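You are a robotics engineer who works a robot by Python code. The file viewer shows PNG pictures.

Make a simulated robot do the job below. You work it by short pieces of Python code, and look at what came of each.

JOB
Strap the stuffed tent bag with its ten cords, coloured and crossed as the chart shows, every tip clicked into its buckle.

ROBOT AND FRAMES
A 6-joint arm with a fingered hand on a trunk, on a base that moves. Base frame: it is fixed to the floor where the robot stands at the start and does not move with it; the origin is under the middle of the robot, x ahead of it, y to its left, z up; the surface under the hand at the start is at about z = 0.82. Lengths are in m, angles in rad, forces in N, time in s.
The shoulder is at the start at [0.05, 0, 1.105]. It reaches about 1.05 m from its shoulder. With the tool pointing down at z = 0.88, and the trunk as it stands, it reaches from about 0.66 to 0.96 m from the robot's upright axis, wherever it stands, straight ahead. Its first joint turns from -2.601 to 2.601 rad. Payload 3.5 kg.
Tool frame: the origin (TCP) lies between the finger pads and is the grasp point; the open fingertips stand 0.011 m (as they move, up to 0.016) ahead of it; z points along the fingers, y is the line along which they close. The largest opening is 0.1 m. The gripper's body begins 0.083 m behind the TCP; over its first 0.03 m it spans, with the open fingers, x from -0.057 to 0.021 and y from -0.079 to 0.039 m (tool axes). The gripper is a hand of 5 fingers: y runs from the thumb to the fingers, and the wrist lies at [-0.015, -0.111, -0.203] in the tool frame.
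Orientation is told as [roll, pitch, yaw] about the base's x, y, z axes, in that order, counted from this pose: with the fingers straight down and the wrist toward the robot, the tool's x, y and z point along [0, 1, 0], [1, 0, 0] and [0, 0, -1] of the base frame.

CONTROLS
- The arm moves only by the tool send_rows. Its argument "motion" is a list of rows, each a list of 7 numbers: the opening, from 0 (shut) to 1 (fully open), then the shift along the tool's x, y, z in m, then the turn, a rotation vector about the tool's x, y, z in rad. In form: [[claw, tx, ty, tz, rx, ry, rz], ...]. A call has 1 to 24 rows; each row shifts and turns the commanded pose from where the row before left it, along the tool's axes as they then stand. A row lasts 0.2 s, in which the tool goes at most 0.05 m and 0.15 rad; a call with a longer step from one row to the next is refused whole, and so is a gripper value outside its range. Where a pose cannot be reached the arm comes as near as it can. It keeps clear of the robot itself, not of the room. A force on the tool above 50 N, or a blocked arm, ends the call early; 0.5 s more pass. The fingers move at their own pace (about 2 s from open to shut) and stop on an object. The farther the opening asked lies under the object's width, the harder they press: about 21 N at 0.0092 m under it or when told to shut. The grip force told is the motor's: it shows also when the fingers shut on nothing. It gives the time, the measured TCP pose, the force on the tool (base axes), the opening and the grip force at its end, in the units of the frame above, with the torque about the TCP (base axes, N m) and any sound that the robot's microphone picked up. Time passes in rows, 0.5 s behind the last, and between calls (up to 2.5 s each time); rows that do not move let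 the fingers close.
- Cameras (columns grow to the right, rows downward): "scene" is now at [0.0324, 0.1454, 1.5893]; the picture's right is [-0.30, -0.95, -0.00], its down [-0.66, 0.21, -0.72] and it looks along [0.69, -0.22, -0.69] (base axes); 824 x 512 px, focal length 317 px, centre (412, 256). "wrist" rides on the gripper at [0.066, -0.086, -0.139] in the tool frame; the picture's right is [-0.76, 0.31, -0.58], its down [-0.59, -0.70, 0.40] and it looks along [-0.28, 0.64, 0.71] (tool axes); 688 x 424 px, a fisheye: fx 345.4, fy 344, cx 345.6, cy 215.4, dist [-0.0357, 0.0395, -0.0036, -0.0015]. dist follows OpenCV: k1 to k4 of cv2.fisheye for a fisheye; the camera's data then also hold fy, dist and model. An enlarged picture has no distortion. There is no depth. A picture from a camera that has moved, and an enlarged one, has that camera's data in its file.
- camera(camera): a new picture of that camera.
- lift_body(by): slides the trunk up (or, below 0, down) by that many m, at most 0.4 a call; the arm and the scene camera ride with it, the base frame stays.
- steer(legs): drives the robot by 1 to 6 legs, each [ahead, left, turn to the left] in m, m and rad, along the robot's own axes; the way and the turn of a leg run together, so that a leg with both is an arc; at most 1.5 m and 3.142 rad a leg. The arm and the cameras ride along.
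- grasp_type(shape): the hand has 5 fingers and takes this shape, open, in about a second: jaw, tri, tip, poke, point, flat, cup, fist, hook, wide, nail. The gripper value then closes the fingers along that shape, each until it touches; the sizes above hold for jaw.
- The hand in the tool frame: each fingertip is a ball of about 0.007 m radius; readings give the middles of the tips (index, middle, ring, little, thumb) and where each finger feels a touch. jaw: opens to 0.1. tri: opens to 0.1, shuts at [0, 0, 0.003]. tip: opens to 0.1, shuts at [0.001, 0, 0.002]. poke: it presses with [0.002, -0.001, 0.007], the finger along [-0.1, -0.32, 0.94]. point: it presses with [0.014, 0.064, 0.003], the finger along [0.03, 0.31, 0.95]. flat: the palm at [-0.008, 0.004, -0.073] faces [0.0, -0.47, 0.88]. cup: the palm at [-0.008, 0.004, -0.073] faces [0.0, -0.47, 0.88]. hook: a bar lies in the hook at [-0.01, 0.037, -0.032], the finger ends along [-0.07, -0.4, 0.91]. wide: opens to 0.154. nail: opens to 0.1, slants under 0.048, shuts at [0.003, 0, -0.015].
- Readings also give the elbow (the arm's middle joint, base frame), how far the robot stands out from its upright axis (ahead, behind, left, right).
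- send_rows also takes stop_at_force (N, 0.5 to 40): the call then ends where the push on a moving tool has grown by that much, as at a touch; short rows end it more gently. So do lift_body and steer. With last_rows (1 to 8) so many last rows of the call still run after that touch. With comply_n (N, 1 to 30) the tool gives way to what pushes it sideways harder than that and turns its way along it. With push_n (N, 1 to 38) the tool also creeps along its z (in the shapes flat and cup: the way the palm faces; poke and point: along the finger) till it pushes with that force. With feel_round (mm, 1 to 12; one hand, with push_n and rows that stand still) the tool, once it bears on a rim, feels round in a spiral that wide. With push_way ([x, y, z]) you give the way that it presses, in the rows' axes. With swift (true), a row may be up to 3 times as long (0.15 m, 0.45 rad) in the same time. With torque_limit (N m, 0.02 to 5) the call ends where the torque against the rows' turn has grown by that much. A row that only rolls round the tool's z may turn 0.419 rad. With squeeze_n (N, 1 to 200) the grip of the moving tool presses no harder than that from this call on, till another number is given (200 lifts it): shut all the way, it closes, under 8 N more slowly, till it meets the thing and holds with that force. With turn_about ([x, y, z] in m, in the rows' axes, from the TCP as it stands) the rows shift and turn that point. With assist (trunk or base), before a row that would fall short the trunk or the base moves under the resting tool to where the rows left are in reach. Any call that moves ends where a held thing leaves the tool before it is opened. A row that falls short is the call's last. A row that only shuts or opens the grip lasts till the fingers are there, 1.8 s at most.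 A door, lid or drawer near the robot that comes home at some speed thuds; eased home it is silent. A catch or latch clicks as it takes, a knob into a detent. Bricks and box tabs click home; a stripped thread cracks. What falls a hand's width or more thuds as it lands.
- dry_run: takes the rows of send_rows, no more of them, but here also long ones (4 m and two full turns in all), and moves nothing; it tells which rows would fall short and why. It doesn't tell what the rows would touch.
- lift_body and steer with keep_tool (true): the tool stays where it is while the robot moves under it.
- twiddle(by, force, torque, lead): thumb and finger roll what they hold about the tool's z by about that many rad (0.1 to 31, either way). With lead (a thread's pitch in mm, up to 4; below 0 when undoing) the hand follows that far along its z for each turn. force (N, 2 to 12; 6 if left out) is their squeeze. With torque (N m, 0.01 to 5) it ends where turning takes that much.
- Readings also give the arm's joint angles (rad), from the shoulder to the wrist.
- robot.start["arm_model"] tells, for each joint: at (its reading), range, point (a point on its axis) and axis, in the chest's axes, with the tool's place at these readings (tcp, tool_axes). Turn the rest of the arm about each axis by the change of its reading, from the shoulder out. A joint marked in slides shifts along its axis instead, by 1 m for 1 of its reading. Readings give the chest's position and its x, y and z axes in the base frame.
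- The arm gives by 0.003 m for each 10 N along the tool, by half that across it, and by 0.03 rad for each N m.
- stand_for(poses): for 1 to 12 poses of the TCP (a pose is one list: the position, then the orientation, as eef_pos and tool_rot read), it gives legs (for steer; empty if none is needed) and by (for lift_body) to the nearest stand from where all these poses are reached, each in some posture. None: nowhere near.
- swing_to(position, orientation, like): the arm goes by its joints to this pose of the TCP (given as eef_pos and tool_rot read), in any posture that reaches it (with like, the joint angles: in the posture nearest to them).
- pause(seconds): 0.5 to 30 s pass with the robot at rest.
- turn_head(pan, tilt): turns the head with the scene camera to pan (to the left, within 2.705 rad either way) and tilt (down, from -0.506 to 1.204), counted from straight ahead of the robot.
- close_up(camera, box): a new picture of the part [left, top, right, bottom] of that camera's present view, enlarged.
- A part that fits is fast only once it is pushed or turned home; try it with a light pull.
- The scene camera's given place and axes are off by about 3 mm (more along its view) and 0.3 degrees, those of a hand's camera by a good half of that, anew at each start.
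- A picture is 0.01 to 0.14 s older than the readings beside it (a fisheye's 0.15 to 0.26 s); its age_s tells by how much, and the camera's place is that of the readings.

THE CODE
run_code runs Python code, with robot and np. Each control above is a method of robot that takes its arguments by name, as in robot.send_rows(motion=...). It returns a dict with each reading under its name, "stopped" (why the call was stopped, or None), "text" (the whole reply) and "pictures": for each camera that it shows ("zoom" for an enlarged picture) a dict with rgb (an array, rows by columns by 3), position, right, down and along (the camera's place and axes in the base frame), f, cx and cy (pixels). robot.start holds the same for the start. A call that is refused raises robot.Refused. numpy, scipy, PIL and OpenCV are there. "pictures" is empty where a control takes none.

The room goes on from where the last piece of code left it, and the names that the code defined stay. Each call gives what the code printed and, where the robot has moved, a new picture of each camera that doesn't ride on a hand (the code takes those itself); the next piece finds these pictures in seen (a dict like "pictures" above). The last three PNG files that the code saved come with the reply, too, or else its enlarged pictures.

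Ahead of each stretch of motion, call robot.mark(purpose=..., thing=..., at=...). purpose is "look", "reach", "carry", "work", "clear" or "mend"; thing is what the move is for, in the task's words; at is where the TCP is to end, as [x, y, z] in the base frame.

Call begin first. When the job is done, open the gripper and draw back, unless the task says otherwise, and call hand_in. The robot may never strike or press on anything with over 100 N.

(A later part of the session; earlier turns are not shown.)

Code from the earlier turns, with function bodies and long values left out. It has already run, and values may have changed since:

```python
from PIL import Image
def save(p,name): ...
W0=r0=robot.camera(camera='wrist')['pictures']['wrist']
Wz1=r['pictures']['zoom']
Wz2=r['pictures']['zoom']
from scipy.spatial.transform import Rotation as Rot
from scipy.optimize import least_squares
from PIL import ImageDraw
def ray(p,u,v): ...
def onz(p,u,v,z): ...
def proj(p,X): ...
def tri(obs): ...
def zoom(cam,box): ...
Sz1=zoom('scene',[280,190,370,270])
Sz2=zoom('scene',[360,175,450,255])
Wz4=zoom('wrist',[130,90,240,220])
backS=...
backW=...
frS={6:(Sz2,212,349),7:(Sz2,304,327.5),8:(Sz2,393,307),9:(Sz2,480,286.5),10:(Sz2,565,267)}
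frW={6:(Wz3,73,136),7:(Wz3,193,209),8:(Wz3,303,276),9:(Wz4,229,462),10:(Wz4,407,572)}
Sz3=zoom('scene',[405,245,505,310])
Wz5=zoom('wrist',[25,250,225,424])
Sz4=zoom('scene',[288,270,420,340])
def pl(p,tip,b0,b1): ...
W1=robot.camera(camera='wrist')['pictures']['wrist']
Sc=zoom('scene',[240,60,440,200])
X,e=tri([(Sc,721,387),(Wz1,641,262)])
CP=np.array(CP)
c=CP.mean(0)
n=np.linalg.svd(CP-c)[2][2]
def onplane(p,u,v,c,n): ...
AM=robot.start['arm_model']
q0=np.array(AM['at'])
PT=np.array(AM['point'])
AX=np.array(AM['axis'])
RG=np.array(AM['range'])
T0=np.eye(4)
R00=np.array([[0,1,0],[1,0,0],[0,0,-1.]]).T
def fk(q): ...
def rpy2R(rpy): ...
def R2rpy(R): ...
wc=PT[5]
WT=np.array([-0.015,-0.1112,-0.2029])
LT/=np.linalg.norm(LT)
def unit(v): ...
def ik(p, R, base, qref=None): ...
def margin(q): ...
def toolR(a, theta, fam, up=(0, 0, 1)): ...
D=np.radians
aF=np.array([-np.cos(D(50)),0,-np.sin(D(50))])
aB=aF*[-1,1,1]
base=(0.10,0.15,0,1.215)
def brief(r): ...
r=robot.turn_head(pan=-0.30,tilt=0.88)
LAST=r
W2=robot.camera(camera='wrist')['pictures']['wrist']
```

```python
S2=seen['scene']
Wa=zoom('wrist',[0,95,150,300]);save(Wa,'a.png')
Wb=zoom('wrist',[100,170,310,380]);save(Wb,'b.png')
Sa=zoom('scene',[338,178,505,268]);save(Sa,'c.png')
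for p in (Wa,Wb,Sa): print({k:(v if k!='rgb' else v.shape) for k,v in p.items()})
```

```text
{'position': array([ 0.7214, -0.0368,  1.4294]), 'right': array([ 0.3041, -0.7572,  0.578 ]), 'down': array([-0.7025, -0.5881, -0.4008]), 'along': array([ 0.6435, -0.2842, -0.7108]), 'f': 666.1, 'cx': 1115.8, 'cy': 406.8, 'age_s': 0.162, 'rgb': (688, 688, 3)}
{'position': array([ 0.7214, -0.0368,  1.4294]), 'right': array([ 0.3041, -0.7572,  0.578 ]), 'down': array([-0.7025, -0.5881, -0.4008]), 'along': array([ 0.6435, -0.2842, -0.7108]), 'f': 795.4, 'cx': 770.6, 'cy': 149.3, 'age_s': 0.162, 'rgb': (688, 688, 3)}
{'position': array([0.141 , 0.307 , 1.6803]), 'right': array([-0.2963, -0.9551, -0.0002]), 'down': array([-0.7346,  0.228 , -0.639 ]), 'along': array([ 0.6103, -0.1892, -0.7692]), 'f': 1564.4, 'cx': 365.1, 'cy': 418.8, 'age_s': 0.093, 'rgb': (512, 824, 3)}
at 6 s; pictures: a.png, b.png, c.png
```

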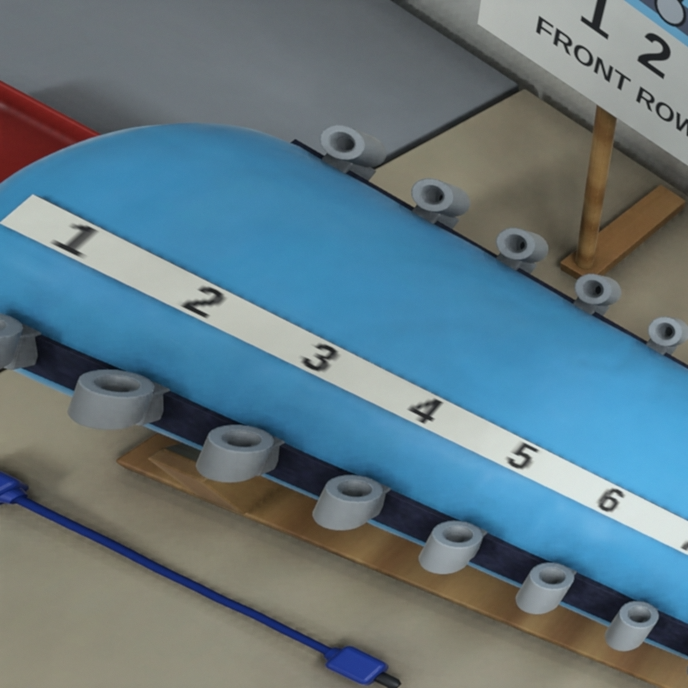

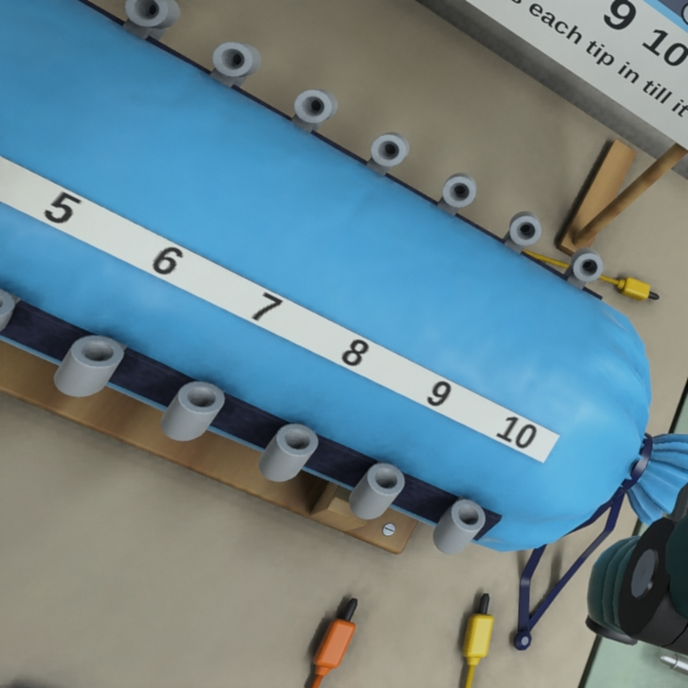

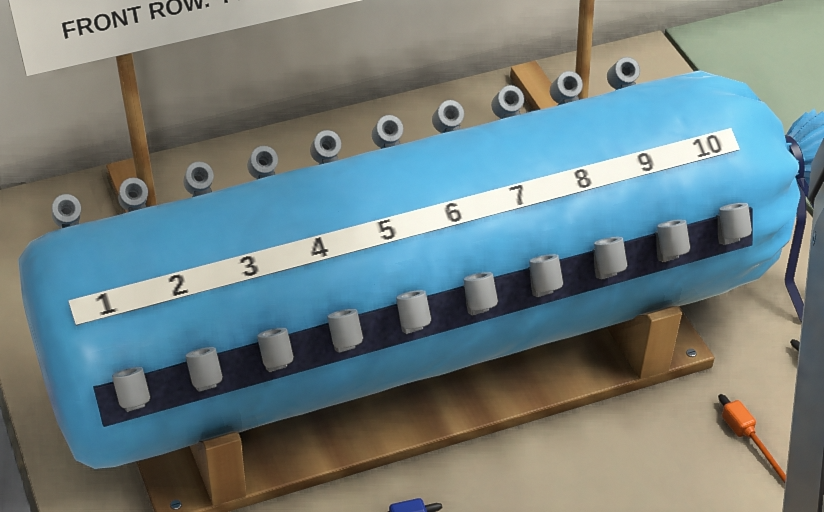

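```python
OBS=[]  # (view id, cam, picture, label, u, v)
def add(view,cam,p,d):
    for k,(u,v) in d.items(): OBS.append((view,cam,p,k,u,v))
for i,(p,u,v) in backS.items(): add('s0','s',p,{'B%d'%i:(u,v)})
for i,(p,u,v) in backW.items(): add('w0','w',p,{'B%d'%i:(u,v)})
for i,(p,u,v) in frS.items(): add('s0','s',p,{'F%d'%i:(u,v)})
for i,(p,u,v) in frW.items(): add('w0','w',p,{'F%d'%i:(u,v)})
add('s0','s',Sz1,{'F1':(235,368),'F2':(337,343.5),'F3':(438,320.5),'F4':(536,297.5),'F5':(631,274.5)})
add('w1','w',Wa,dict(B1=(342,142),B2=(432,194),B3=(517,243),B4=(594,289),B5=(665,331),F2=(115,385),F3=(241,440),F4=(355,489),F5=(457,534),F6=(552,574),F7=(639,613)))
add('w1','w',Wb,dict(B5=(232,59),B6=(313,105),B7=(388,149),B8=(458,190),B9=(524,229),B10=(587,266),F6=(98,350),F7=(201,396),F8=(296,438),F9=(385,477),F10=(467,513),screw=(389,529),Yfar=(485,594),Ofar=(354,599),knot=(522,640),Y2r=(660,297)))
add('s1','s',Sa,dict(B1=(66,208),B2=(133,192),B3=(199,176),B4=(263,159.5),B5=(326,144),B6=(388.5,128.5),B7=(449.5,113),B8=(509.5,98),B9=(568,84),B10=(626,70),F1=(128,372),F2=(201,352),F3=(273,332),F4=(343,313.5),F5=(412,294),F6=(479,276),F7=(544,258),F8=(608,240),F9=(672,223),F10=(733,206),screw=(691.5,352.5),Ofar=(721,395),screwL=(176,505)))
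add('s0','s',Sz3,dict(screw=(180,36.5),Ofar=(219,100),Onear=(497,476),Yfar=(348,19),Ynear=(739,338),W2l=(57,399),W2r=(560,233),Bl2r=(107,301),Bl4r=(365,434),knot=(436,24)))
add('s0','s',Sz4,dict(screwL=(156,94)))
add('w0','w',Wz5,dict(screw=(571,60.5),Ofar=(543,102),Onear=(320,435),Yfar=(644,118),Ynear=(554,441),W2l=(198,178),W2r=(569,300),Bl2r=(329,144),Bl4r=(305,342),knot=(671,153)))
add('w0','w',Wz1,dict(Y2r=(484,499)))
CAL={'s':np.zeros(6),'w':np.zeros(6)}
def corr(p,c,dp=np.zeros(3)):
    Rc=np.stack([p['right'],p['down'],p['along']],1).astype(float)
    U,_,Vt=np.linalg.svd(Rc);Rc=U@Vt
    q=dict(p);q['position']=np.array(p['position'])+Rc@c[:3]+dp
    R2=Rc@Rot.from_rotvec(c[3:]).as_matrix();q['right'],q['down'],q['along']=R2.T
    return q
def mouth(lbl,G):
    cx,cy,cz,psi,pitch,h=G[:6];i=int(lbl[1:]);s=1 if lbl[0]=='B' else -1
    ex=np.array([np.cos(psi),np.sin(psi),0]);ey=np.array([-np.sin(psi),np.cos(psi),0])
    return np.array([cx,cy,cz])+s*h*ex+(5.5-i)*pitch*ey
def isb(k): return k[0] in 'BF' and k[1:].isdigit()
def BA():
    views=sorted({o[0] for o in OBS});free=sorted({o[3] for o in OBS if not isb(o[3])})
    X0=[tri([(o[2],o[4],o[5]) for o in OBS if o[3]==k])[0] for k in free]
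    x0=np.r_[0.865,0.055,0.98,0.05,0.045,0.075,np.zeros(12),np.zeros(6*len(views)),np.ravel(X0)]
    nv=len(views)
    def res(x):
        G=x[:6];C={'s':x[6:12],'w':x[12:18]};V=x[18:18+6*nv].reshape(-1,6);F=x[18+6*nv:].reshape(-1,3);out=[];cache={}
        for vw,cam,p,k,u,v in OBS:
            if id(p) not in cache:
                w=V[views.index(vw)];cache[id(p)]=corr(p,C[cam]+np.r_[0,0,0,w[3:]],w[:3])
            X=mouth(k,G) if isb(k) else F[free.index(k)]
            out+=list((proj(cache[id(p)],X)[0]-(u,v))/1.0)
        out+=list(C['s']/[.002,.002,.004,.004,.004,.004])+list(C['w']/[.0012,.0012,.002,.0025,.0025,.0025])+list((V/[.0007,.0007,.0007,.0015,.0015,.0015]).ravel())
        return np.array(out)
    s=least_squares(res,x0,loss='soft_l1',x_scale=1e-3)
    cov=np.linalg.inv(s.jac.T@s.jac);x=s.x
    print('G',x[:6],'sd',np.sqrt(np.diag(cov))[:6]);print('cs',x[6:12],'cw',x[12:18]);print('rms',np.sqrt(np.mean(s.fun[:2*len(OBS)]**2)))
    print(dict(zip(views,x[18:18+6*nv].reshape(-1,6).round(4))))
    F=dict(zip(free,x[18+6*nv:].reshape(-1,3)))
    return x[:6],{'s':x[6:12],'w':x[12:18]},F
G,CAL,FP=BA()
for k,v in FP.items(): print(k,v)
for k in ['F1','F4','F10','B1','B4','B10']: print(k,mouth(k,G))
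```

```text
G [0.8718 0.0634 0.968  0.0645 0.0461 0.0781] sd [0.0025 0.0024 0.0031 0.0024 0.0002 0.0004]
cs [-0.0037  0.008   0.0005  0.0039 -0.0025 -0.0008] cw [0.0017 0.     0.     0.0014 0.0001 0.0002]
rms 0.6136828572669207
{'s0': array([-0.0001,  0.0002, -0.0001, -0.0001, -0.    , -0.0007]), 's1': array([ 0.    ,  0.0001, -0.0001,  0.0005, -0.0003,  0.0005]), 'w0': array([ 0.0009,  0.0002, -0.    ,  0.0006,  0.0008,  0.0012]), 'w1': array([-0.0006, -0.0006,  0.0002, -0.0001, -0.0007, -0.001 ])}
Bl2r [ 0.6702 -0.063   0.8208]
Bl4r [ 0.5753 -0.1373  0.8206]
Ofar [ 0.7643 -0.1459  0.8241]
Onear [ 0.5411 -0.1777  0.8209]
W2l [ 0.6258 -0.0286  0.8225]
W2r [ 0.6504 -0.2555  0.8199]
Y2r [ 1.0484 -0.2376  0.8293]
Yfar [ 0.797  -0.2194  0.824 ]
Ynear [ 0.5757 -0.299   0.8208]
knot [ 0.7833 -0.2571  0.8226]
screw [ 0.8046 -0.1411  0.8283]
screwL [0.7789 0.2498 0.8295]
F1 [0.7805 0.2654 0.968 ]
F4 [0.7894 0.1274 0.968 ]
F10 [ 0.8072 -0.1486  0.968 ]
B1 [0.9363 0.2754 0.968 ]
B4 [0.9452 0.1374 0.968 ]
B10 [ 0.9631 -0.1386  0.968 ]
at 6 s; pictures: none, as the robot has not moved
```

```python
from scipy.interpolate import CubicSpline, PchipInterpolator
ST={}
def upd(r):
    global LAST
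    LAST=r;ST['p']=np.array(r['eef_pos']);ST['R']=rpy2R(r['tool_rot']);ST['q']=np.array(r['joint angles'])
    ca=np.array(r['chest axes']);c=r['chest position'];ST['base']=(c[0],c[1],np.arctan2(ca[0][1],ca[0][0]),c[2])
    return r
upd(LAST);ST['g']=1.0
def plan(wps,vmax=0.04,wmax=0.12,start=None,ease=True,nmin=1):
    # wps: list of (pos,R,grip); smooth spline through them
    s0=start or (ST['p'],ST['R'],ST['g'])
    W=[s0]+[(np.array(p,float),R,g) for p,R,g in wps]
    rv=[Rot.from_matrix(W[i][1].T@W[i+1][1]).as_rotvec() for i in range(len(W)-1)]
    L=[max(np.linalg.norm(W[i+1][0]-W[i][0])/vmax,np.linalg.norm(rv[i])/wmax,1e-3) for i in range(len(W)-1)]
    t=np.r_[0,np.cumsum(L)];sp=PchipInterpolator(t,np.array([w[0] for w in W]))
    def at(u):
        i=min(np.searchsorted(t,u,side='right')-1,len(L)-1);f=(u-t[i])/L[i]
        return sp(u),W[i][1]@Rot.from_rotvec(rv[i]*f).as_matrix(),W[i][2]+(W[i+1][2]-W[i][2])*f
    us=np.linspace(0,t[-1],400);Ps=[at(u) for u in us]
    ds=[max(np.linalg.norm(Ps[i+1][0]-Ps[i][0])/vmax,Rot.from_matrix(Ps[i][1].T@Ps[i+1][1]).magnitude()/wmax,1e-9) for i in range(399)]
    S=np.r_[0,np.cumsum(ds)];tot=S[-1]
    n=max(int(np.ceil(tot+(1.0 if ease and tot>1.5 else 0))),nmin,1)
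    w=np.ones(n)
    if ease and n>=3: w[0]=0.55;w[-1]=0.45
    c=np.cumsum(w)/w.sum()*tot
    return [at(np.interp(x,S,us)) for x in c],s0
def rows_of(poses,s0):
    p,R=s0[0],s0[1];rows=[]
    for pp,RR,g in poses:
        rows.append([float(np.clip(g,0,1))]+[float(x) for x in R.T@(pp-p)]+[float(x) for x in Rot.from_matrix(R.T@RR).as_rotvec()]);p,R=pp,RR
    return rows
def check(poses,base=None,verbose=True):
    q=ST['q'];m=np.full(7,9.);jump=0
    for p,R,g in poses:
        q2=ik(p,R,base or ST['base'],q);jump=max(jump,np.abs(q2-q).max());q=q2;m=np.minimum(m,margin(q))
    if verbose: print('rows',len(poses),'margins',m.round(3),'max jump',round(jump,2))
    return m.min()
def go(wps,vmax=0.04,wmax=0.12,force=False,ease=True,nmin=1,start=None,extra=0,quiet=False,**kw):
    poses,s0=plan(wps,vmax,wmax,start=start,ease=ease,nmin=nmin)
    poses+= [poses[-1]]*extra
    if check(poses,verbose=not quiet)<-0.002 and not force: raise RuntimeError('out of reach')
    rows=rows_of(poses,s0)
    for i in range(0,len(rows),24):
        r=upd(robot.send_rows(motion=rows[i:i+24],**kw))
        if r['stopped']: break
    ST['g']=poses[-1][2];ST['cmd']=poses[-1]
    brief(r);print('  err mm',((ST['p']-poses[-1][0])*1000).round(1),'deg',np.degrees(Rot.from_matrix(ST['R']@poses[-1][1].T).as_rotvec()).round(2))
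    return r
def wpic(): return robot.camera(camera='wrist')['pictures']['wrist']
def zat(cam,X,half,pic=None):
    p=pic or robot.camera(camera=cam)['pictures'][cam];u,v=proj(p,X)[0];H,W_=p['rgb'].shape[:2]
    hx=half*(824/512 if cam=='scene' else 1)
    u=np.clip(u,hx,W_-hx);v=np.clip(v,half,H-half)
    return zoom(cam,[u-hx,v-half,u+hx,v+half])
a=unit((-0.05,1,0));pc=np.array([0.628,-0.0525,0.826]);Rg=toolR(a,D(15),1)
pre=pc-0.085*Rg[:,2]
robot.mark(purpose='reach',thing='white cord',at=[float(x) for x in pc])
r=go([((0.68,-0.085,1.06),Rg,0.5),(pre,Rg,0.38)])
print(r['fingertips'],r['joint angles'])
W3=wpic();save(W3,'a.png');W3z=zat('wrist',pc,70,W3);save(W3z,'b.png')
```

```text
rows 12 margins [1.858 0.41  9.    0.003 2.176 0.581 2.089] max jump 0.08
t 9.0 stop None pos [0.6276, -0.0768, 0.9086] rot [0.261, 0.004, 0.052] F [1.4, 0.1, 0.4] w 0.0381 ff 0.1
  | joints allow a turn about the tool's z of: [0.0, -1.571]
  err mm [-1.5 -2.3  0.5] deg [-0.06  0.23  0.12]
[[-0.0002, 0.0261, 0.0038], [-0.0083, -0.0104, -0.0316], [-0.0242, -0.0169, -0.0412], [-0.0336, -0.0157, -0.0485], [0.0, -0.0271, 0.0029]] [0.709, 1.354, 0.0, 0.003, 0.682, -1.105, -0.911]
at 9 s; pictures: scene, a.png, b.png
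```

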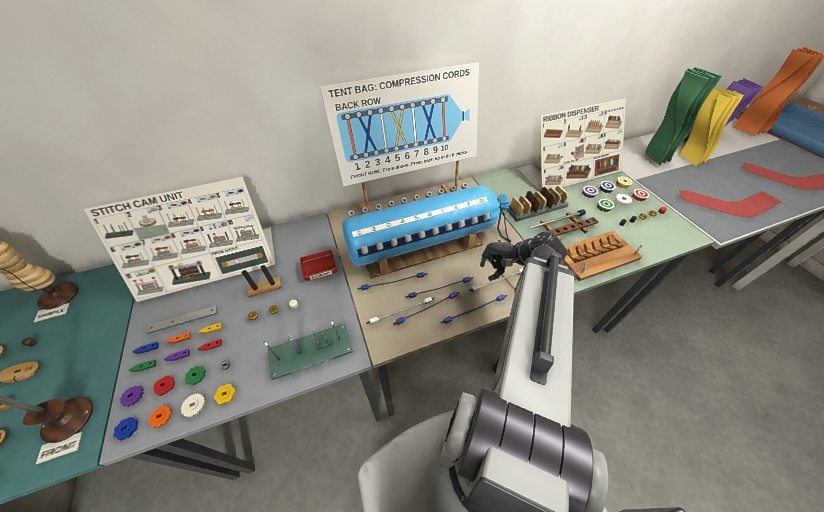

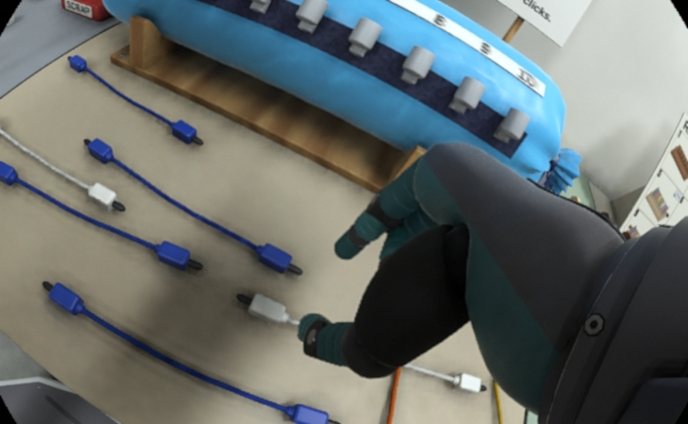

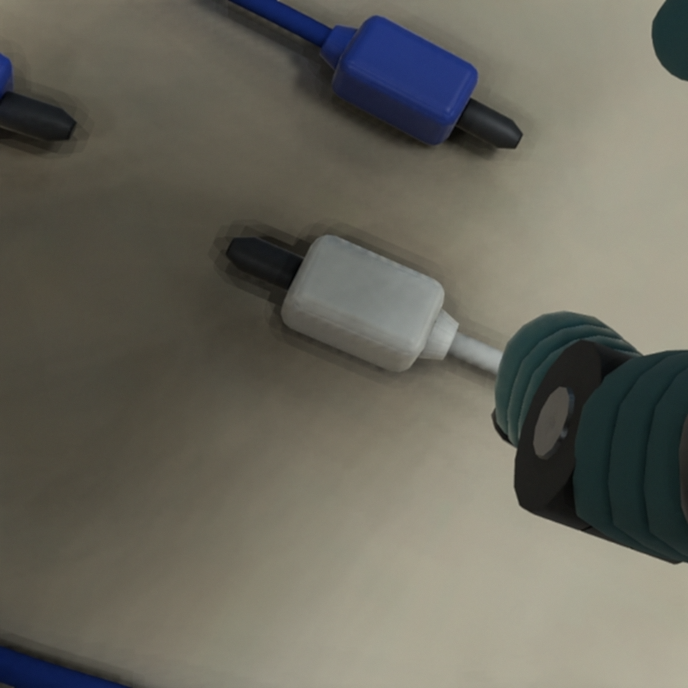

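```python
W3a=zoom('wrist',[30,110,230,310]);save(W3a,'a.png')
W3b=zoom('wrist',[290,0,540,160]);save(W3b,'b.png')
S3=zoom('scene',[352,250,512,335]);save(S3,'c.png')
```

```text
at 9 s; pictures: a.png, b.png, c.png
```

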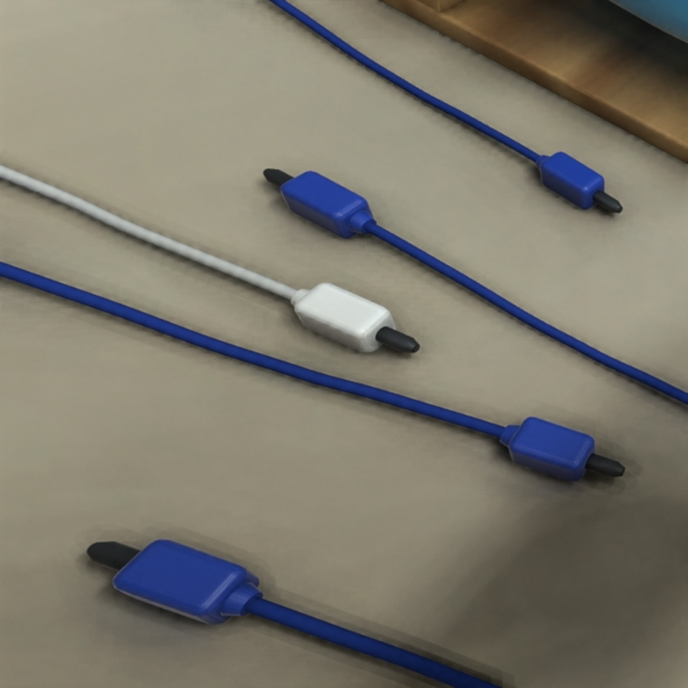

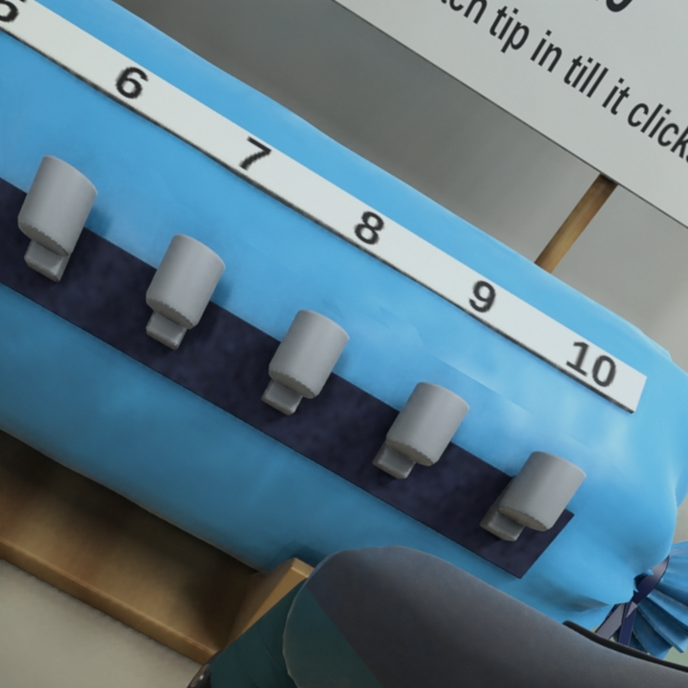

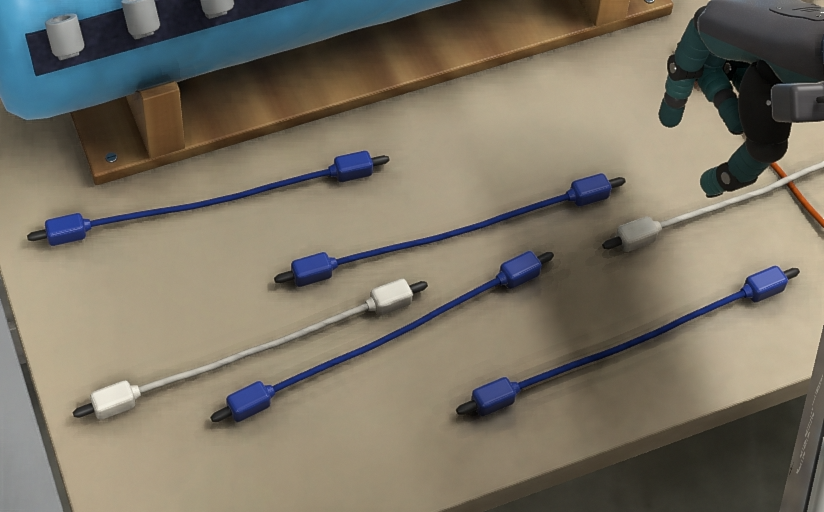

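```python
add('w2','w',W3z,dict(W2l=(229,251),Bl2r=(519,140),Bl3r=(74,128)))
add('w2','w',W3a,dict(Bl1r=(620,209),Bl2l=(266,174),W1r=(416,347),Bl3r=(623,470),Bl4l=(90,551)))
add('w2','w',W3b,dict(F6=(72,174),F7=(201,251),F8=(325,325),F9=(444,396),F10=(561,464),c10a=(647,377),c10b=(635,411)))
add('s0','s',Sz2,dict(c10a=(568,171.5),c10b=(576,198)));add('w0','w',Wz4,dict(c10a=(606,450),c10b=(572,497)))
add('w1','w',Wb,dict(c10a=(560,434),c10b=(544,462)));add('s1','s',Sa,dict(c10a=(732,128),c10b=(739,150)))
add('s1','s',S3,dict(Bl1l=(28,237),Bl1r=(389,159),Bl2l=(275,279),Bl2r=(625,181),W1l=(74,413),W1r=(427,285),Bl3l=(211,418),Bl3r=(553,255),W2l=(603,245),Bl4l=(457,411),Bl4r=(799,271),screwL=(111,157.5)))
add('s0','s',Sz4,dict(Bl1l=(34,189),Bl1r=(508,96),W1l=(51,400),W1r=(532,243),Bl3l=(228,406),Bl3r=(697,208),Bl2l=(338,238),Bl4l=(544,396)))
add('w0','w',Wz5,dict(Bl3r=(149,141)))
G,CAL,FP=BA()
for k,v in FP.items(): print(k,v)
for k in ['F1','F4','F10','B1','B4','B10']: print(k,mouth(k,G))
```

```text
G [0.8708 0.0617 0.9707 0.0637 0.046  0.0778] sd [0.0028 0.0031 0.0024 0.0022 0.0002 0.0003]
cs [-0.0027  0.0062  0.0014  0.0042 -0.0019 -0.0007] cw [ 0.0036  0.0002 -0.0004  0.0002  0.      0.0003]
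rms 0.6995229555448675
{'s0': array([ 0.0002,  0.0002, -0.0003,  0.    , -0.0002, -0.0006]), 's1': array([-0.0003,  0.0001,  0.0001,  0.0004, -0.0001,  0.0005]), 'w0': array([ 0.0004,  0.0005,  0.0002,  0.0012, -0.0001,  0.0024]), 'w1': array([-0.0009, -0.0005,  0.0003, -0.0001, -0.0012, -0.0008]), 'w2': array([ 0.0003, -0.0002, -0.0004, -0.0009,  0.0014, -0.0005])}
Bl1l [0.7375 0.3107 0.827 ]
Bl1r [0.7291 0.0753 0.8266]
Bl2l [0.6626 0.172  0.8258]
Bl2r [ 0.6697 -0.0636  0.8245]
Bl3l [0.5855 0.2334 0.8223]
Bl3r [0.631  0.0027 0.8245]
Bl4l [0.5455 0.0967 0.8257]
Bl4r [ 0.5748 -0.1382  0.8245]
Ofar [ 0.7633 -0.1468  0.8278]
Onear [ 0.5409 -0.1783  0.8249]
W1l [0.6099 0.3085 0.8259]
W1r [0.6325 0.0841 0.8258]
W2l [ 0.625  -0.0302  0.8264]
W2r [ 0.6496 -0.2558  0.8239]
Y2r [ 1.0467 -0.2385  0.8318]
Yfar [ 0.7958 -0.2199  0.8278]
Ynear [ 0.5751 -0.299   0.8248]
c10a [ 0.8568 -0.168   0.9924]
c10b [ 0.8429 -0.1687  0.9852]
knot [ 0.7821 -0.2575  0.8264]
screw [ 0.8034 -0.142   0.8319]
screwL [0.7795 0.2476 0.8315]
F1 [0.78   0.2631 0.9707]
F4 [0.7887 0.1255 0.9707]
F10 [ 0.8063 -0.1497  0.9707]
B1 [0.9353 0.273  0.9707]
B4 [0.9441 0.1354 0.9707]
B10 [ 0.9616 -0.1398  0.9707]
at 9 s; pictures: none, as the robot has not moved
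```

```python
def C(p): return corr(p,CAL['s' if np.linalg.norm(np.array(p['position'])-ST['p'])>0.25 and p['position'][2]>1.5 else 'w'])
def circ(c,n,r,k=40):
    n=unit(n);e1=unit(np.cross(n,[0.3,0.5,0.81]));e2=np.cross(n,e1);t=np.linspace(0,2*np.pi,k)
    return c+r*(np.outer(np.cos(t),e1)+np.outer(np.sin(t),e2))
def draw(im,p,P,col):
    uv=proj(p,P);ImageDraw.Draw(im).line([tuple(x) for x in uv],fill=col,width=1)
PL=dict(L=0.024,W=0.016,H=0.012,pin=0.012)
def drawplug(im,p,c,a,n,col):
    a=unit(a);n=unit(n-a*(np.array(n)@a));b=np.cross(n,a);L,W_,H=PL['L']/2,PL['W']/2,PL['H']/2
    for s in (1,-1):
        draw(im,p,np.array([c+i*L*a+j*W_*b+s*H*n for i,j in [(1,1),(1,-1),(-1,-1),(-1,1),(1,1)]]),col)
        for j in (1,-1): draw(im,p,np.array([c+s*L*a+j*W_*b+H*n,c+s*L*a+j*W_*b-H*n]),col)
    draw(im,p,np.array([c-0.016*a,c+(L+PL['pin'])*a]),col)
Z=zoom('wrist',[220,205,400,385]);im=Image.fromarray(Z['rgb'])
for pp,col in ((Z,'red'),(C(Z),'lime')):
    for k in (0,4):
        c=ST['p']+ST['R']@np.array(LAST['fingertips'][k]);draw(im,pp,circ(c,c-pp['position'],0.007),col)
im.save('a.png')
t=onz(C(W3z),229,251,0.826);b=onz(C(W3z),453,341,0.826);a=unit(t-b);print(t,b,a,np.linalg.norm(t-b))
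pc=t-0.024*a
im=Image.fromarray(W3z['rgb']);drawplug(im,C(W3z),pc,a,np.array([0,0,1.]),'red');im.save('b.png');print(pc)
```

```text
[ 0.625  -0.0296  0.826 ] [ 0.6299 -0.0694  0.826 ] [-0.1233  0.9924  0.    ] 0.04007382617120269
[ 0.6279 -0.0535  0.826 ]
at 9 s; pictures: a.png, b.png
```

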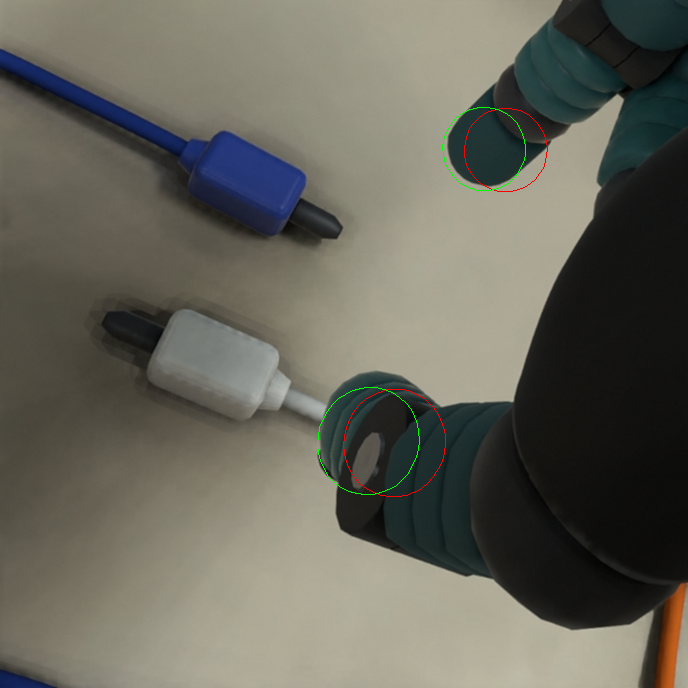

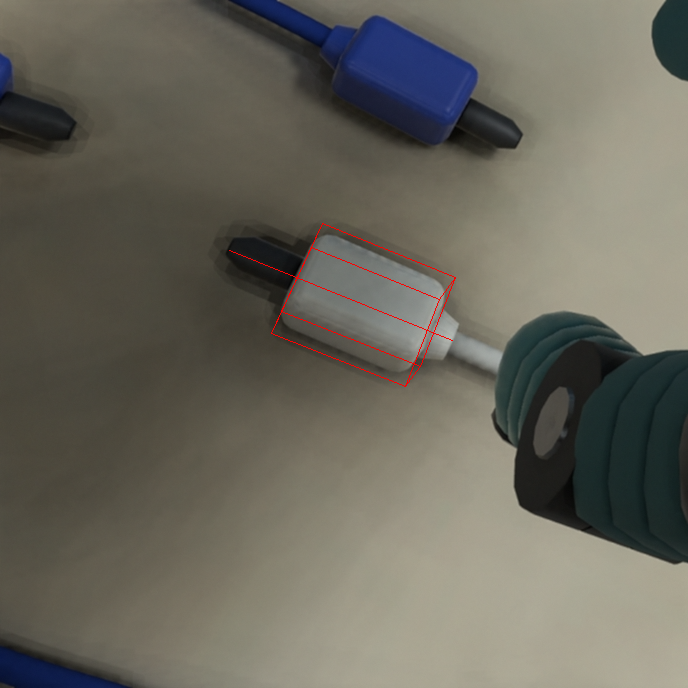

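```python
TIPZ=0.0033
Rg=toolR(a,D(15),1)
def tcp_for(ballmid,R): return np.array(ballmid)-TIPZ*R[:,2]
bm=np.array([pc[0],pc[1],0.8275])-0.001*a
tp=tcp_for(bm,Rg)
robot.mark(purpose='reach',thing='white cord',at=[float(x) for x in tp])
r=go([(tp+[0,0,0.03]-0.004*a,Rg,0.29),(tp+[0,0,0.005],Rg,0.28)],vmax=0.03)
r=go([(tp+[0,0,-0.003],Rg,0.28)],vmax=0.002,ease=False,stop_at_force=2.5,start=ST['cmd'])
print(r['text'])
W4=wpic();save(zat('wrist',pc,70,W4),'a.png')
```

```text
rows 4 margins [1.862 0.546 9.    0.006 2.117 0.916 1.941] max jump 0.06
t 10.8 stop None pos [0.6299, -0.0524, 0.836] rot [0.261, 0.003, 0.12] F [-0.3, -0.3, 0.3] w 0.026 ff 0.0
  | joints allow a turn about the tool's z of: [0.175, -1.92]
  err mm [1.8 2.9 0.3] deg [-0.07  0.17 -0.21]
rows 5 margins [1.883 0.531 9.    0.021 2.111 0.99  1.929] max jump 0.01
t 12.1 stop stopped in row 4: the force on the tool changed by as much as was asked; the commanded pose now lies on the row's line, as far along as the tool got pos [0.6286, -0.0545, 0.833] rot [0.261, 0.003, 0.12] F [0.1, -0.3, -0.3] w 0.0261 ff 0.0
  | joints allow a turn about the tool's z of: [0.175, -1.92] | stopped in row 4: the force on the tool changed by as much as was asked; the commanded pose now lies on the row's line, as far along as the tool got
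  err mm [0.5 0.8 5.3] deg [-0.07  0.17 -0.21]
time_s: 12.1
eef_pos: [0.6286, -0.0545, 0.833]
tool_rot: [0.261, 0.003, 0.12]
ft_force: [0.1, -0.3, -0.3]
wrist_torque: [0.0, -0.03, 0.0]
gripper_width: 0.0261
finger_force: 0.0
shape: tip
fingertips: [[0.0, 0.0211, 0.0033], [-0.0086, -0.0118, -0.0316], [-0.0242, -0.0169, -0.0412], [-0.0328, -0.0164, -0.0487], [-0.0003, -0.0219, 0.0029]]
joint angles: [0.677, 1.203, 0.0, 0.021, 0.744, -1.012, -1.056]
elbow: [0.4574, -0.0742, 1.0621]
joints allow a turn about the tool's z of: [0.175, -1.92]
trunk travel left (down, up): [-0.7, 0.01]
robot x, y, heading: [0.1149, 0.1588, 0.005]
stands out: [0.562, 0.326, 0.31, 0.351]
chest position: [0.1119, 0.1599, 1.2048]
chest axes: [[1.0, 0.0001, 0.001], [-0.0001, 1.0, 0.0], [-0.001, 0.0, 1.0]]
head pan, tilt: [-0.3, 0.878]
stopped in row 4: the force on the tool changed by as much as was asked; the commanded pose now lies on the row's line, as far along as the tool got
at 12 s; pictures: scene, a.png
```

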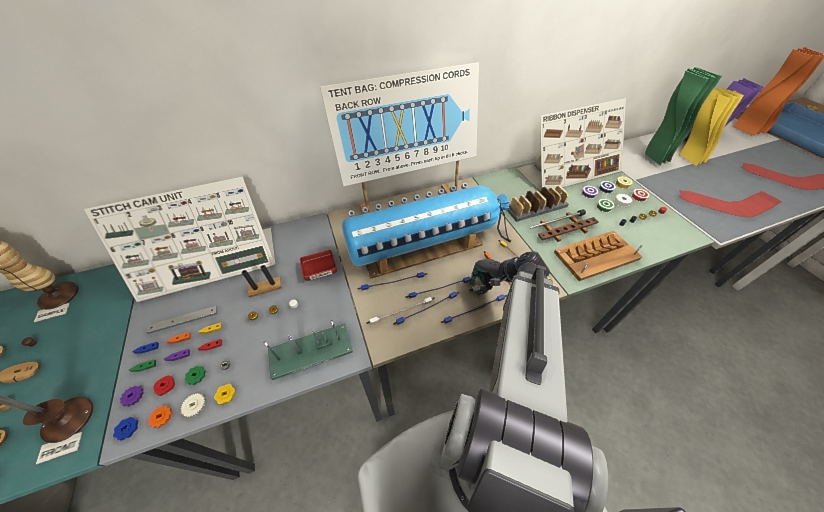

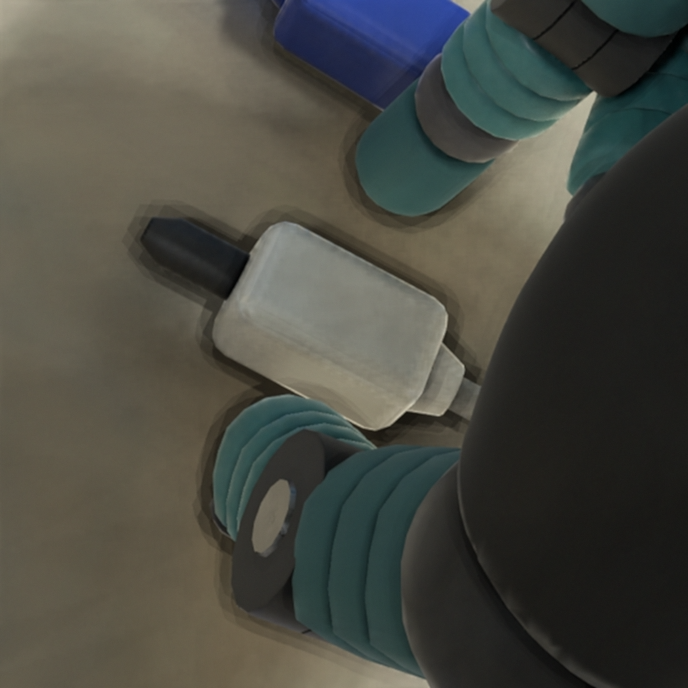

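```python
W4z=zat('wrist',pc,70,W4)
print(W3z['position'],W4z['position'],ST['p']+ST['R']@np.array([0.066,-0.086,-0.139]))
print(tri([(C(W3z),229,251),(C(W4z),147,233)]))
im=Image.fromarray(W4z['rgb']);drawplug(im,C(W4z),pc,a,np.array([0,0,1.]),'red')
for k in (0,4):
    c=ST['p']+ST['R']@np.array(LAST['fingertips'][k]);print(c);draw(im,C(W4z),circ(c,c-W4z['position'],0.007),'lime')
im.save('a.png')
save(zat('scene',pc,22),'b.png')
```

```text
[ 0.5418 -0.0515  1.0608] [ 0.541  -0.0366  0.9848] [ 0.5403 -0.037   0.9846]
(array([ 0.623 , -0.031 ,  0.8307]), [0.0009094844630707811, 0.000909484463070803])
[ 0.6494 -0.0511  0.8297]
[ 0.6068 -0.0567  0.8302]
at 12 s; pictures: a.png, b.png
```

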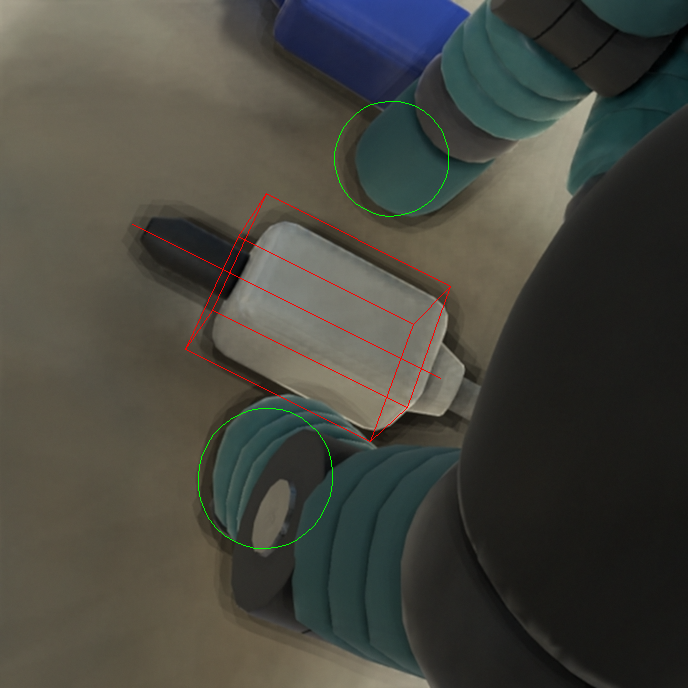

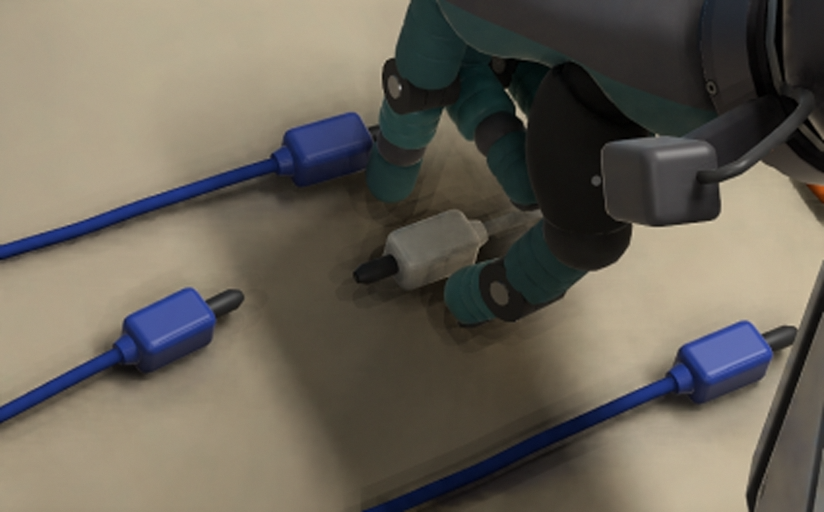

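```python
def camT(p): return np.array(p['position']),np.stack([p['right'],p['down'],p['along']],1)
for nm,P_,pos,rot in [('W0',W0,[0.6937,-0.263,1.1901],[0,-0.001,0.001]),('W1',W1,[0.6939,-0.2633,1.1903],[0,-0.003,0.001]),('W2',W2,[0.8078,-0.1033,1.2904],[0,-0.003,0.001]),('W3',W3,[0.6276,-0.0768,0.9086],[0.261,0.004,0.052]),('W3z',W3z,[0.6276,-0.0768,0.9086],[0.261,0.004,0.052]),('Z',Z,[0.6276,-0.0768,0.9086],[0.261,0.004,0.052]),('W4',W4,ST['p'],LAST['tool_rot']),('W4z',W4z,ST['p'],LAST['tool_rot'])]:
    R=rpy2R(rot);c,Rc=camT(P_);print(nm,c,R.T@(c-pos),Rot.from_matrix(R.T@Rc).as_rotvec())
T=fk(ST['q']);print(T[:3,3]+np.array(LAST['chest position']),ST['p'])
```

```text
W0 [ 0.6075 -0.1974  1.3293] [ 0.0657 -0.086  -0.1393] [-0.6572  0.7925  2.4224]
W1 [ 0.6076 -0.1977  1.3294] [ 0.0657 -0.0858 -0.1394] [-0.657   0.7909  2.4229]
W2 [ 0.7214 -0.0368  1.4294] [ 0.0666 -0.0859 -0.1393] [-0.6584  0.7942  2.425 ]
W3 [ 0.5418 -0.0515  1.0608] [ 0.0679 -0.085  -0.139 ] [-0.6543  0.7959  2.4237]
W3z [ 0.5418 -0.0515  1.0608] [ 0.0679 -0.085  -0.139 ] [-0.6543  0.7959  2.4237]
Z [ 0.5418 -0.0515  1.0608] [ 0.0679 -0.085  -0.139 ] [-0.6543  0.7959  2.4237]
W4 [ 0.541  -0.0366  0.9848] [ 0.0664 -0.0853 -0.1391] [-0.6577  0.7967  2.4215]
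W4z [ 0.541  -0.0366  0.9848] [ 0.0664 -0.0853 -0.1391] [-0.6577  0.7967  2.4215]
[ 0.6286 -0.0529  0.8323] [ 0.6286 -0.0545  0.833 ]
at 12 s; pictures: none, as the robot has not moved
```

```python
CAMP=np.array([0.0657,-0.0860,-0.1393]);CAMR=Rot.from_rotvec([-0.6571,0.7917,2.4227]).as_matrix()
def toolpose(p):
    c,Rc=camT(p);U,_,Vt=np.linalg.svd(Rc);R=U@Vt@CAMR.T;return c-R@CAMP,R
def incam(p):
    # the picture with its camera expressed in the tool frame
    q=dict(p);q['position']=CAMP.copy();q['right'],q['down'],q['along']=CAMR.T;return q
for P_,tipc,uv in [(W4z,[0,0.0211,0.0033],(407,165)),(Z,[-0.0002,0.0261,0.0038],(486,147))]:
    o,d=ray(incam(P_),*uv);X=np.array(tipc);e=X-(o+d*((X-o)@d));print('cam shift needed (cam axes)',CAMR.T@e)
p,R=toolpose(W4z);ST['p']=p;print(p)
tgt=p+np.array([0,0,-0.002])-0.001*a
r=go([(tgt,ST['R'],0.22)],ease=False,extra=2,start=(p,ST['R'],0.28))
print(r['text'])
```

```text
cam shift needed (cam axes) [ 0.0017 -0.0021  0.0003]
cam shift needed (cam axes) [ 0.0016 -0.002   0.0002]
[ 0.6298 -0.0536  0.8333]
rows 3 margins [1.888 0.539 9.    0.023 2.119 0.997 1.945] max jump 0.0
t 13.3 stop None pos [0.6303, -0.0541, 0.8307] rot [0.261, 0.001, 0.12] F [0.2, -1.1, 2.0] w 0.0108 ff 3.4
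  | mean force: [-0.35, 0.05, 1.21] | touch: [[0.0018, 0.0042, 0.0025], -, -, -, [0.0, -0.0094, 0.0028]] | joints allow a turn about the tool's z of: [0.175, -1.92]
  err mm [ 0.4  0.5 -0.6] deg [ 0.01 -0.11  0.  ]
time_s: 13.3
eef_pos: [0.6303, -0.0541, 0.8307]
tool_rot: [0.261, 0.001, 0.12]
ft_force: [0.2, -1.1, 2.0]
mean force: [-0.35, 0.05, 1.21]
wrist_torque: [0.0, 0.01, -0.03]
gripper_width: 0.0108
finger_force: 3.4
shape: tip
fingertips: [[0.0025, 0.01, 0.002], [-0.0081, -0.0161, -0.0422], [-0.0228, -0.019, -0.0494], [-0.031, -0.0186, -0.0582], [0.0018, -0.0152, 0.0005]]
touch: [[0.0018, 0.0042, 0.0025], -, -, -, [0.0, -0.0094, 0.0028]]
joint angles: [0.677, 1.201, 0.0, 0.023, 0.745, -1.011, -1.059]
elbow: [0.4586, -0.0755, 1.0596]
joints allow a turn about the tool's z of: [0.175, -1.92]
trunk travel left (down, up): [-0.7, 0.01]
robot x, y, heading: [0.1149, 0.1588, 0.005]
stands out: [0.563, 0.326, 0.31, 0.352]
chest position: [0.1119, 0.1599, 1.2048]
chest axes: [[1.0, 0.0001, 0.0011], [-0.0001, 1.0, -0.0001], [-0.0011, 0.0001, 1.0]]
head pan, tilt: [-0.3, 0.878]
at 13 s; pictures: scene
```

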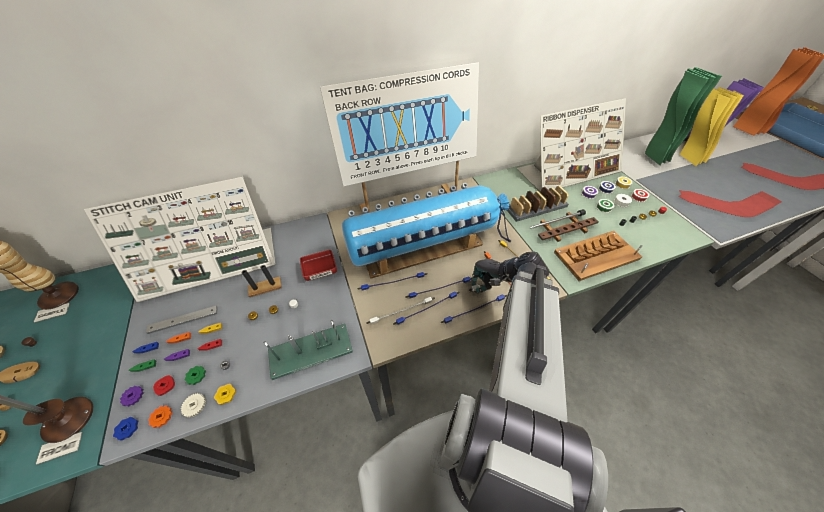

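```python
W5=wpic();W5z=zat('wrist',pc,70,W5);im=Image.fromarray(W5z['rgb'])
CAL['w']=np.array([0.0017,-0.001,0,0,0,0])
p,R=toolpose(W5z);print(p)
drawplug(im,C(W5z),pc,a,np.array([0,0,1.]),'red')
for k in (0,4):
    c=p+R@np.array(LAST['fingertips'][k]);print(c);draw(im,C(W5z),circ(c,c-W5z['position'],0.006),'lime')
im.save('a.png')
save(zat('scene',pc,22),'b.png')
```

```text
[ 0.63   -0.0543  0.8321]
[ 0.6396 -0.0502  0.8308]
[ 0.6147 -0.0543  0.832 ]
at 14 s; pictures: a.png, b.png
```

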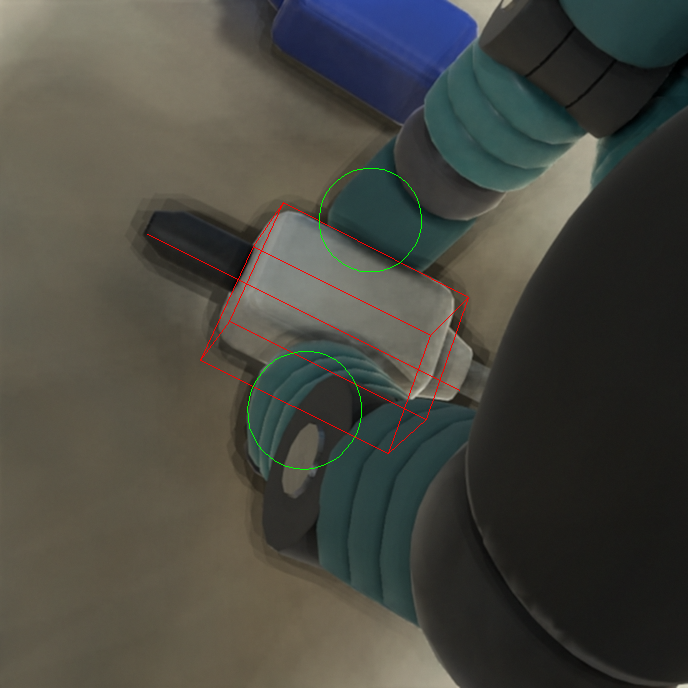

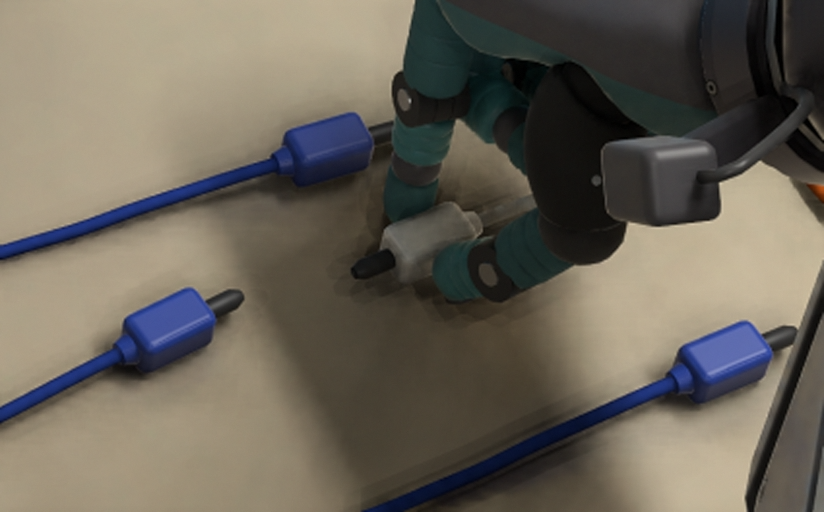

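```python
robot.mark(purpose='reach',thing='white cord',at=[0.629,-0.055,0.829])
s=(p,ST['R'],0.22)
tgt=p+np.array([-0.001,0,-0.003])-0.002*a
r=go([(p+[-0.001,0,0],ST['R'],0.29),(tgt,ST['R'],0.29)],ease=False,nmin=3,extra=3,start=(p,ST['R'],0.29))
print(r['fingertips'],r.get('touch'))
W6=wpic();W6z=zat('wrist',pc,70,W6);save(W6z,'a.png');p,R=toolpose(W6z);print(p)
for t_ in (r.get('touch') or []):
    if t_ is not None and not isinstance(t_,str): print('touch at',p+R@np.array(t_))
for k in (0,4): print(p+R@np.array(LAST['fingertips'][k]))
S6z=zat('scene',pc,22);save(S6z,'b.png')
```

```text
rows 6 margins [1.884 0.534 9.    0.022 2.114 0.997 1.936] max jump 0.0
t 15.3 stop None pos [0.631, -0.0562, 0.8307] rot [0.263, 0.001, 0.118] F [5.1, 1.2, 12.2] w 0.0296 ff 0.1
  | mean force: [2.62, 0.59, 10.37] | touch: [-, -, -, -, [-0.0039, -0.0216, 0.0099]] | joints allow a turn about the tool's z of: [0.175, -1.92]
  err mm [1.7 0.1 1.6] deg [ 0.11  0.01 -0.11]
[[-0.0006, 0.0248, 0.0039], [-0.0096, -0.0121, -0.0326], [-0.0246, -0.0173, -0.0404], [-0.0332, -0.0158, -0.0499], [0.0009, -0.0218, 0.0023]] [None, None, None, None, [-0.0039, -0.0216, 0.0099]]
[ 0.6303 -0.0562  0.8315]
touch at [ 0.609  -0.0599  0.8209]
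[ 0.6549 -0.0528  0.8276]
[ 0.6085 -0.0573  0.8295]
at 15 s; pictures: scene, a.png, b.png
```

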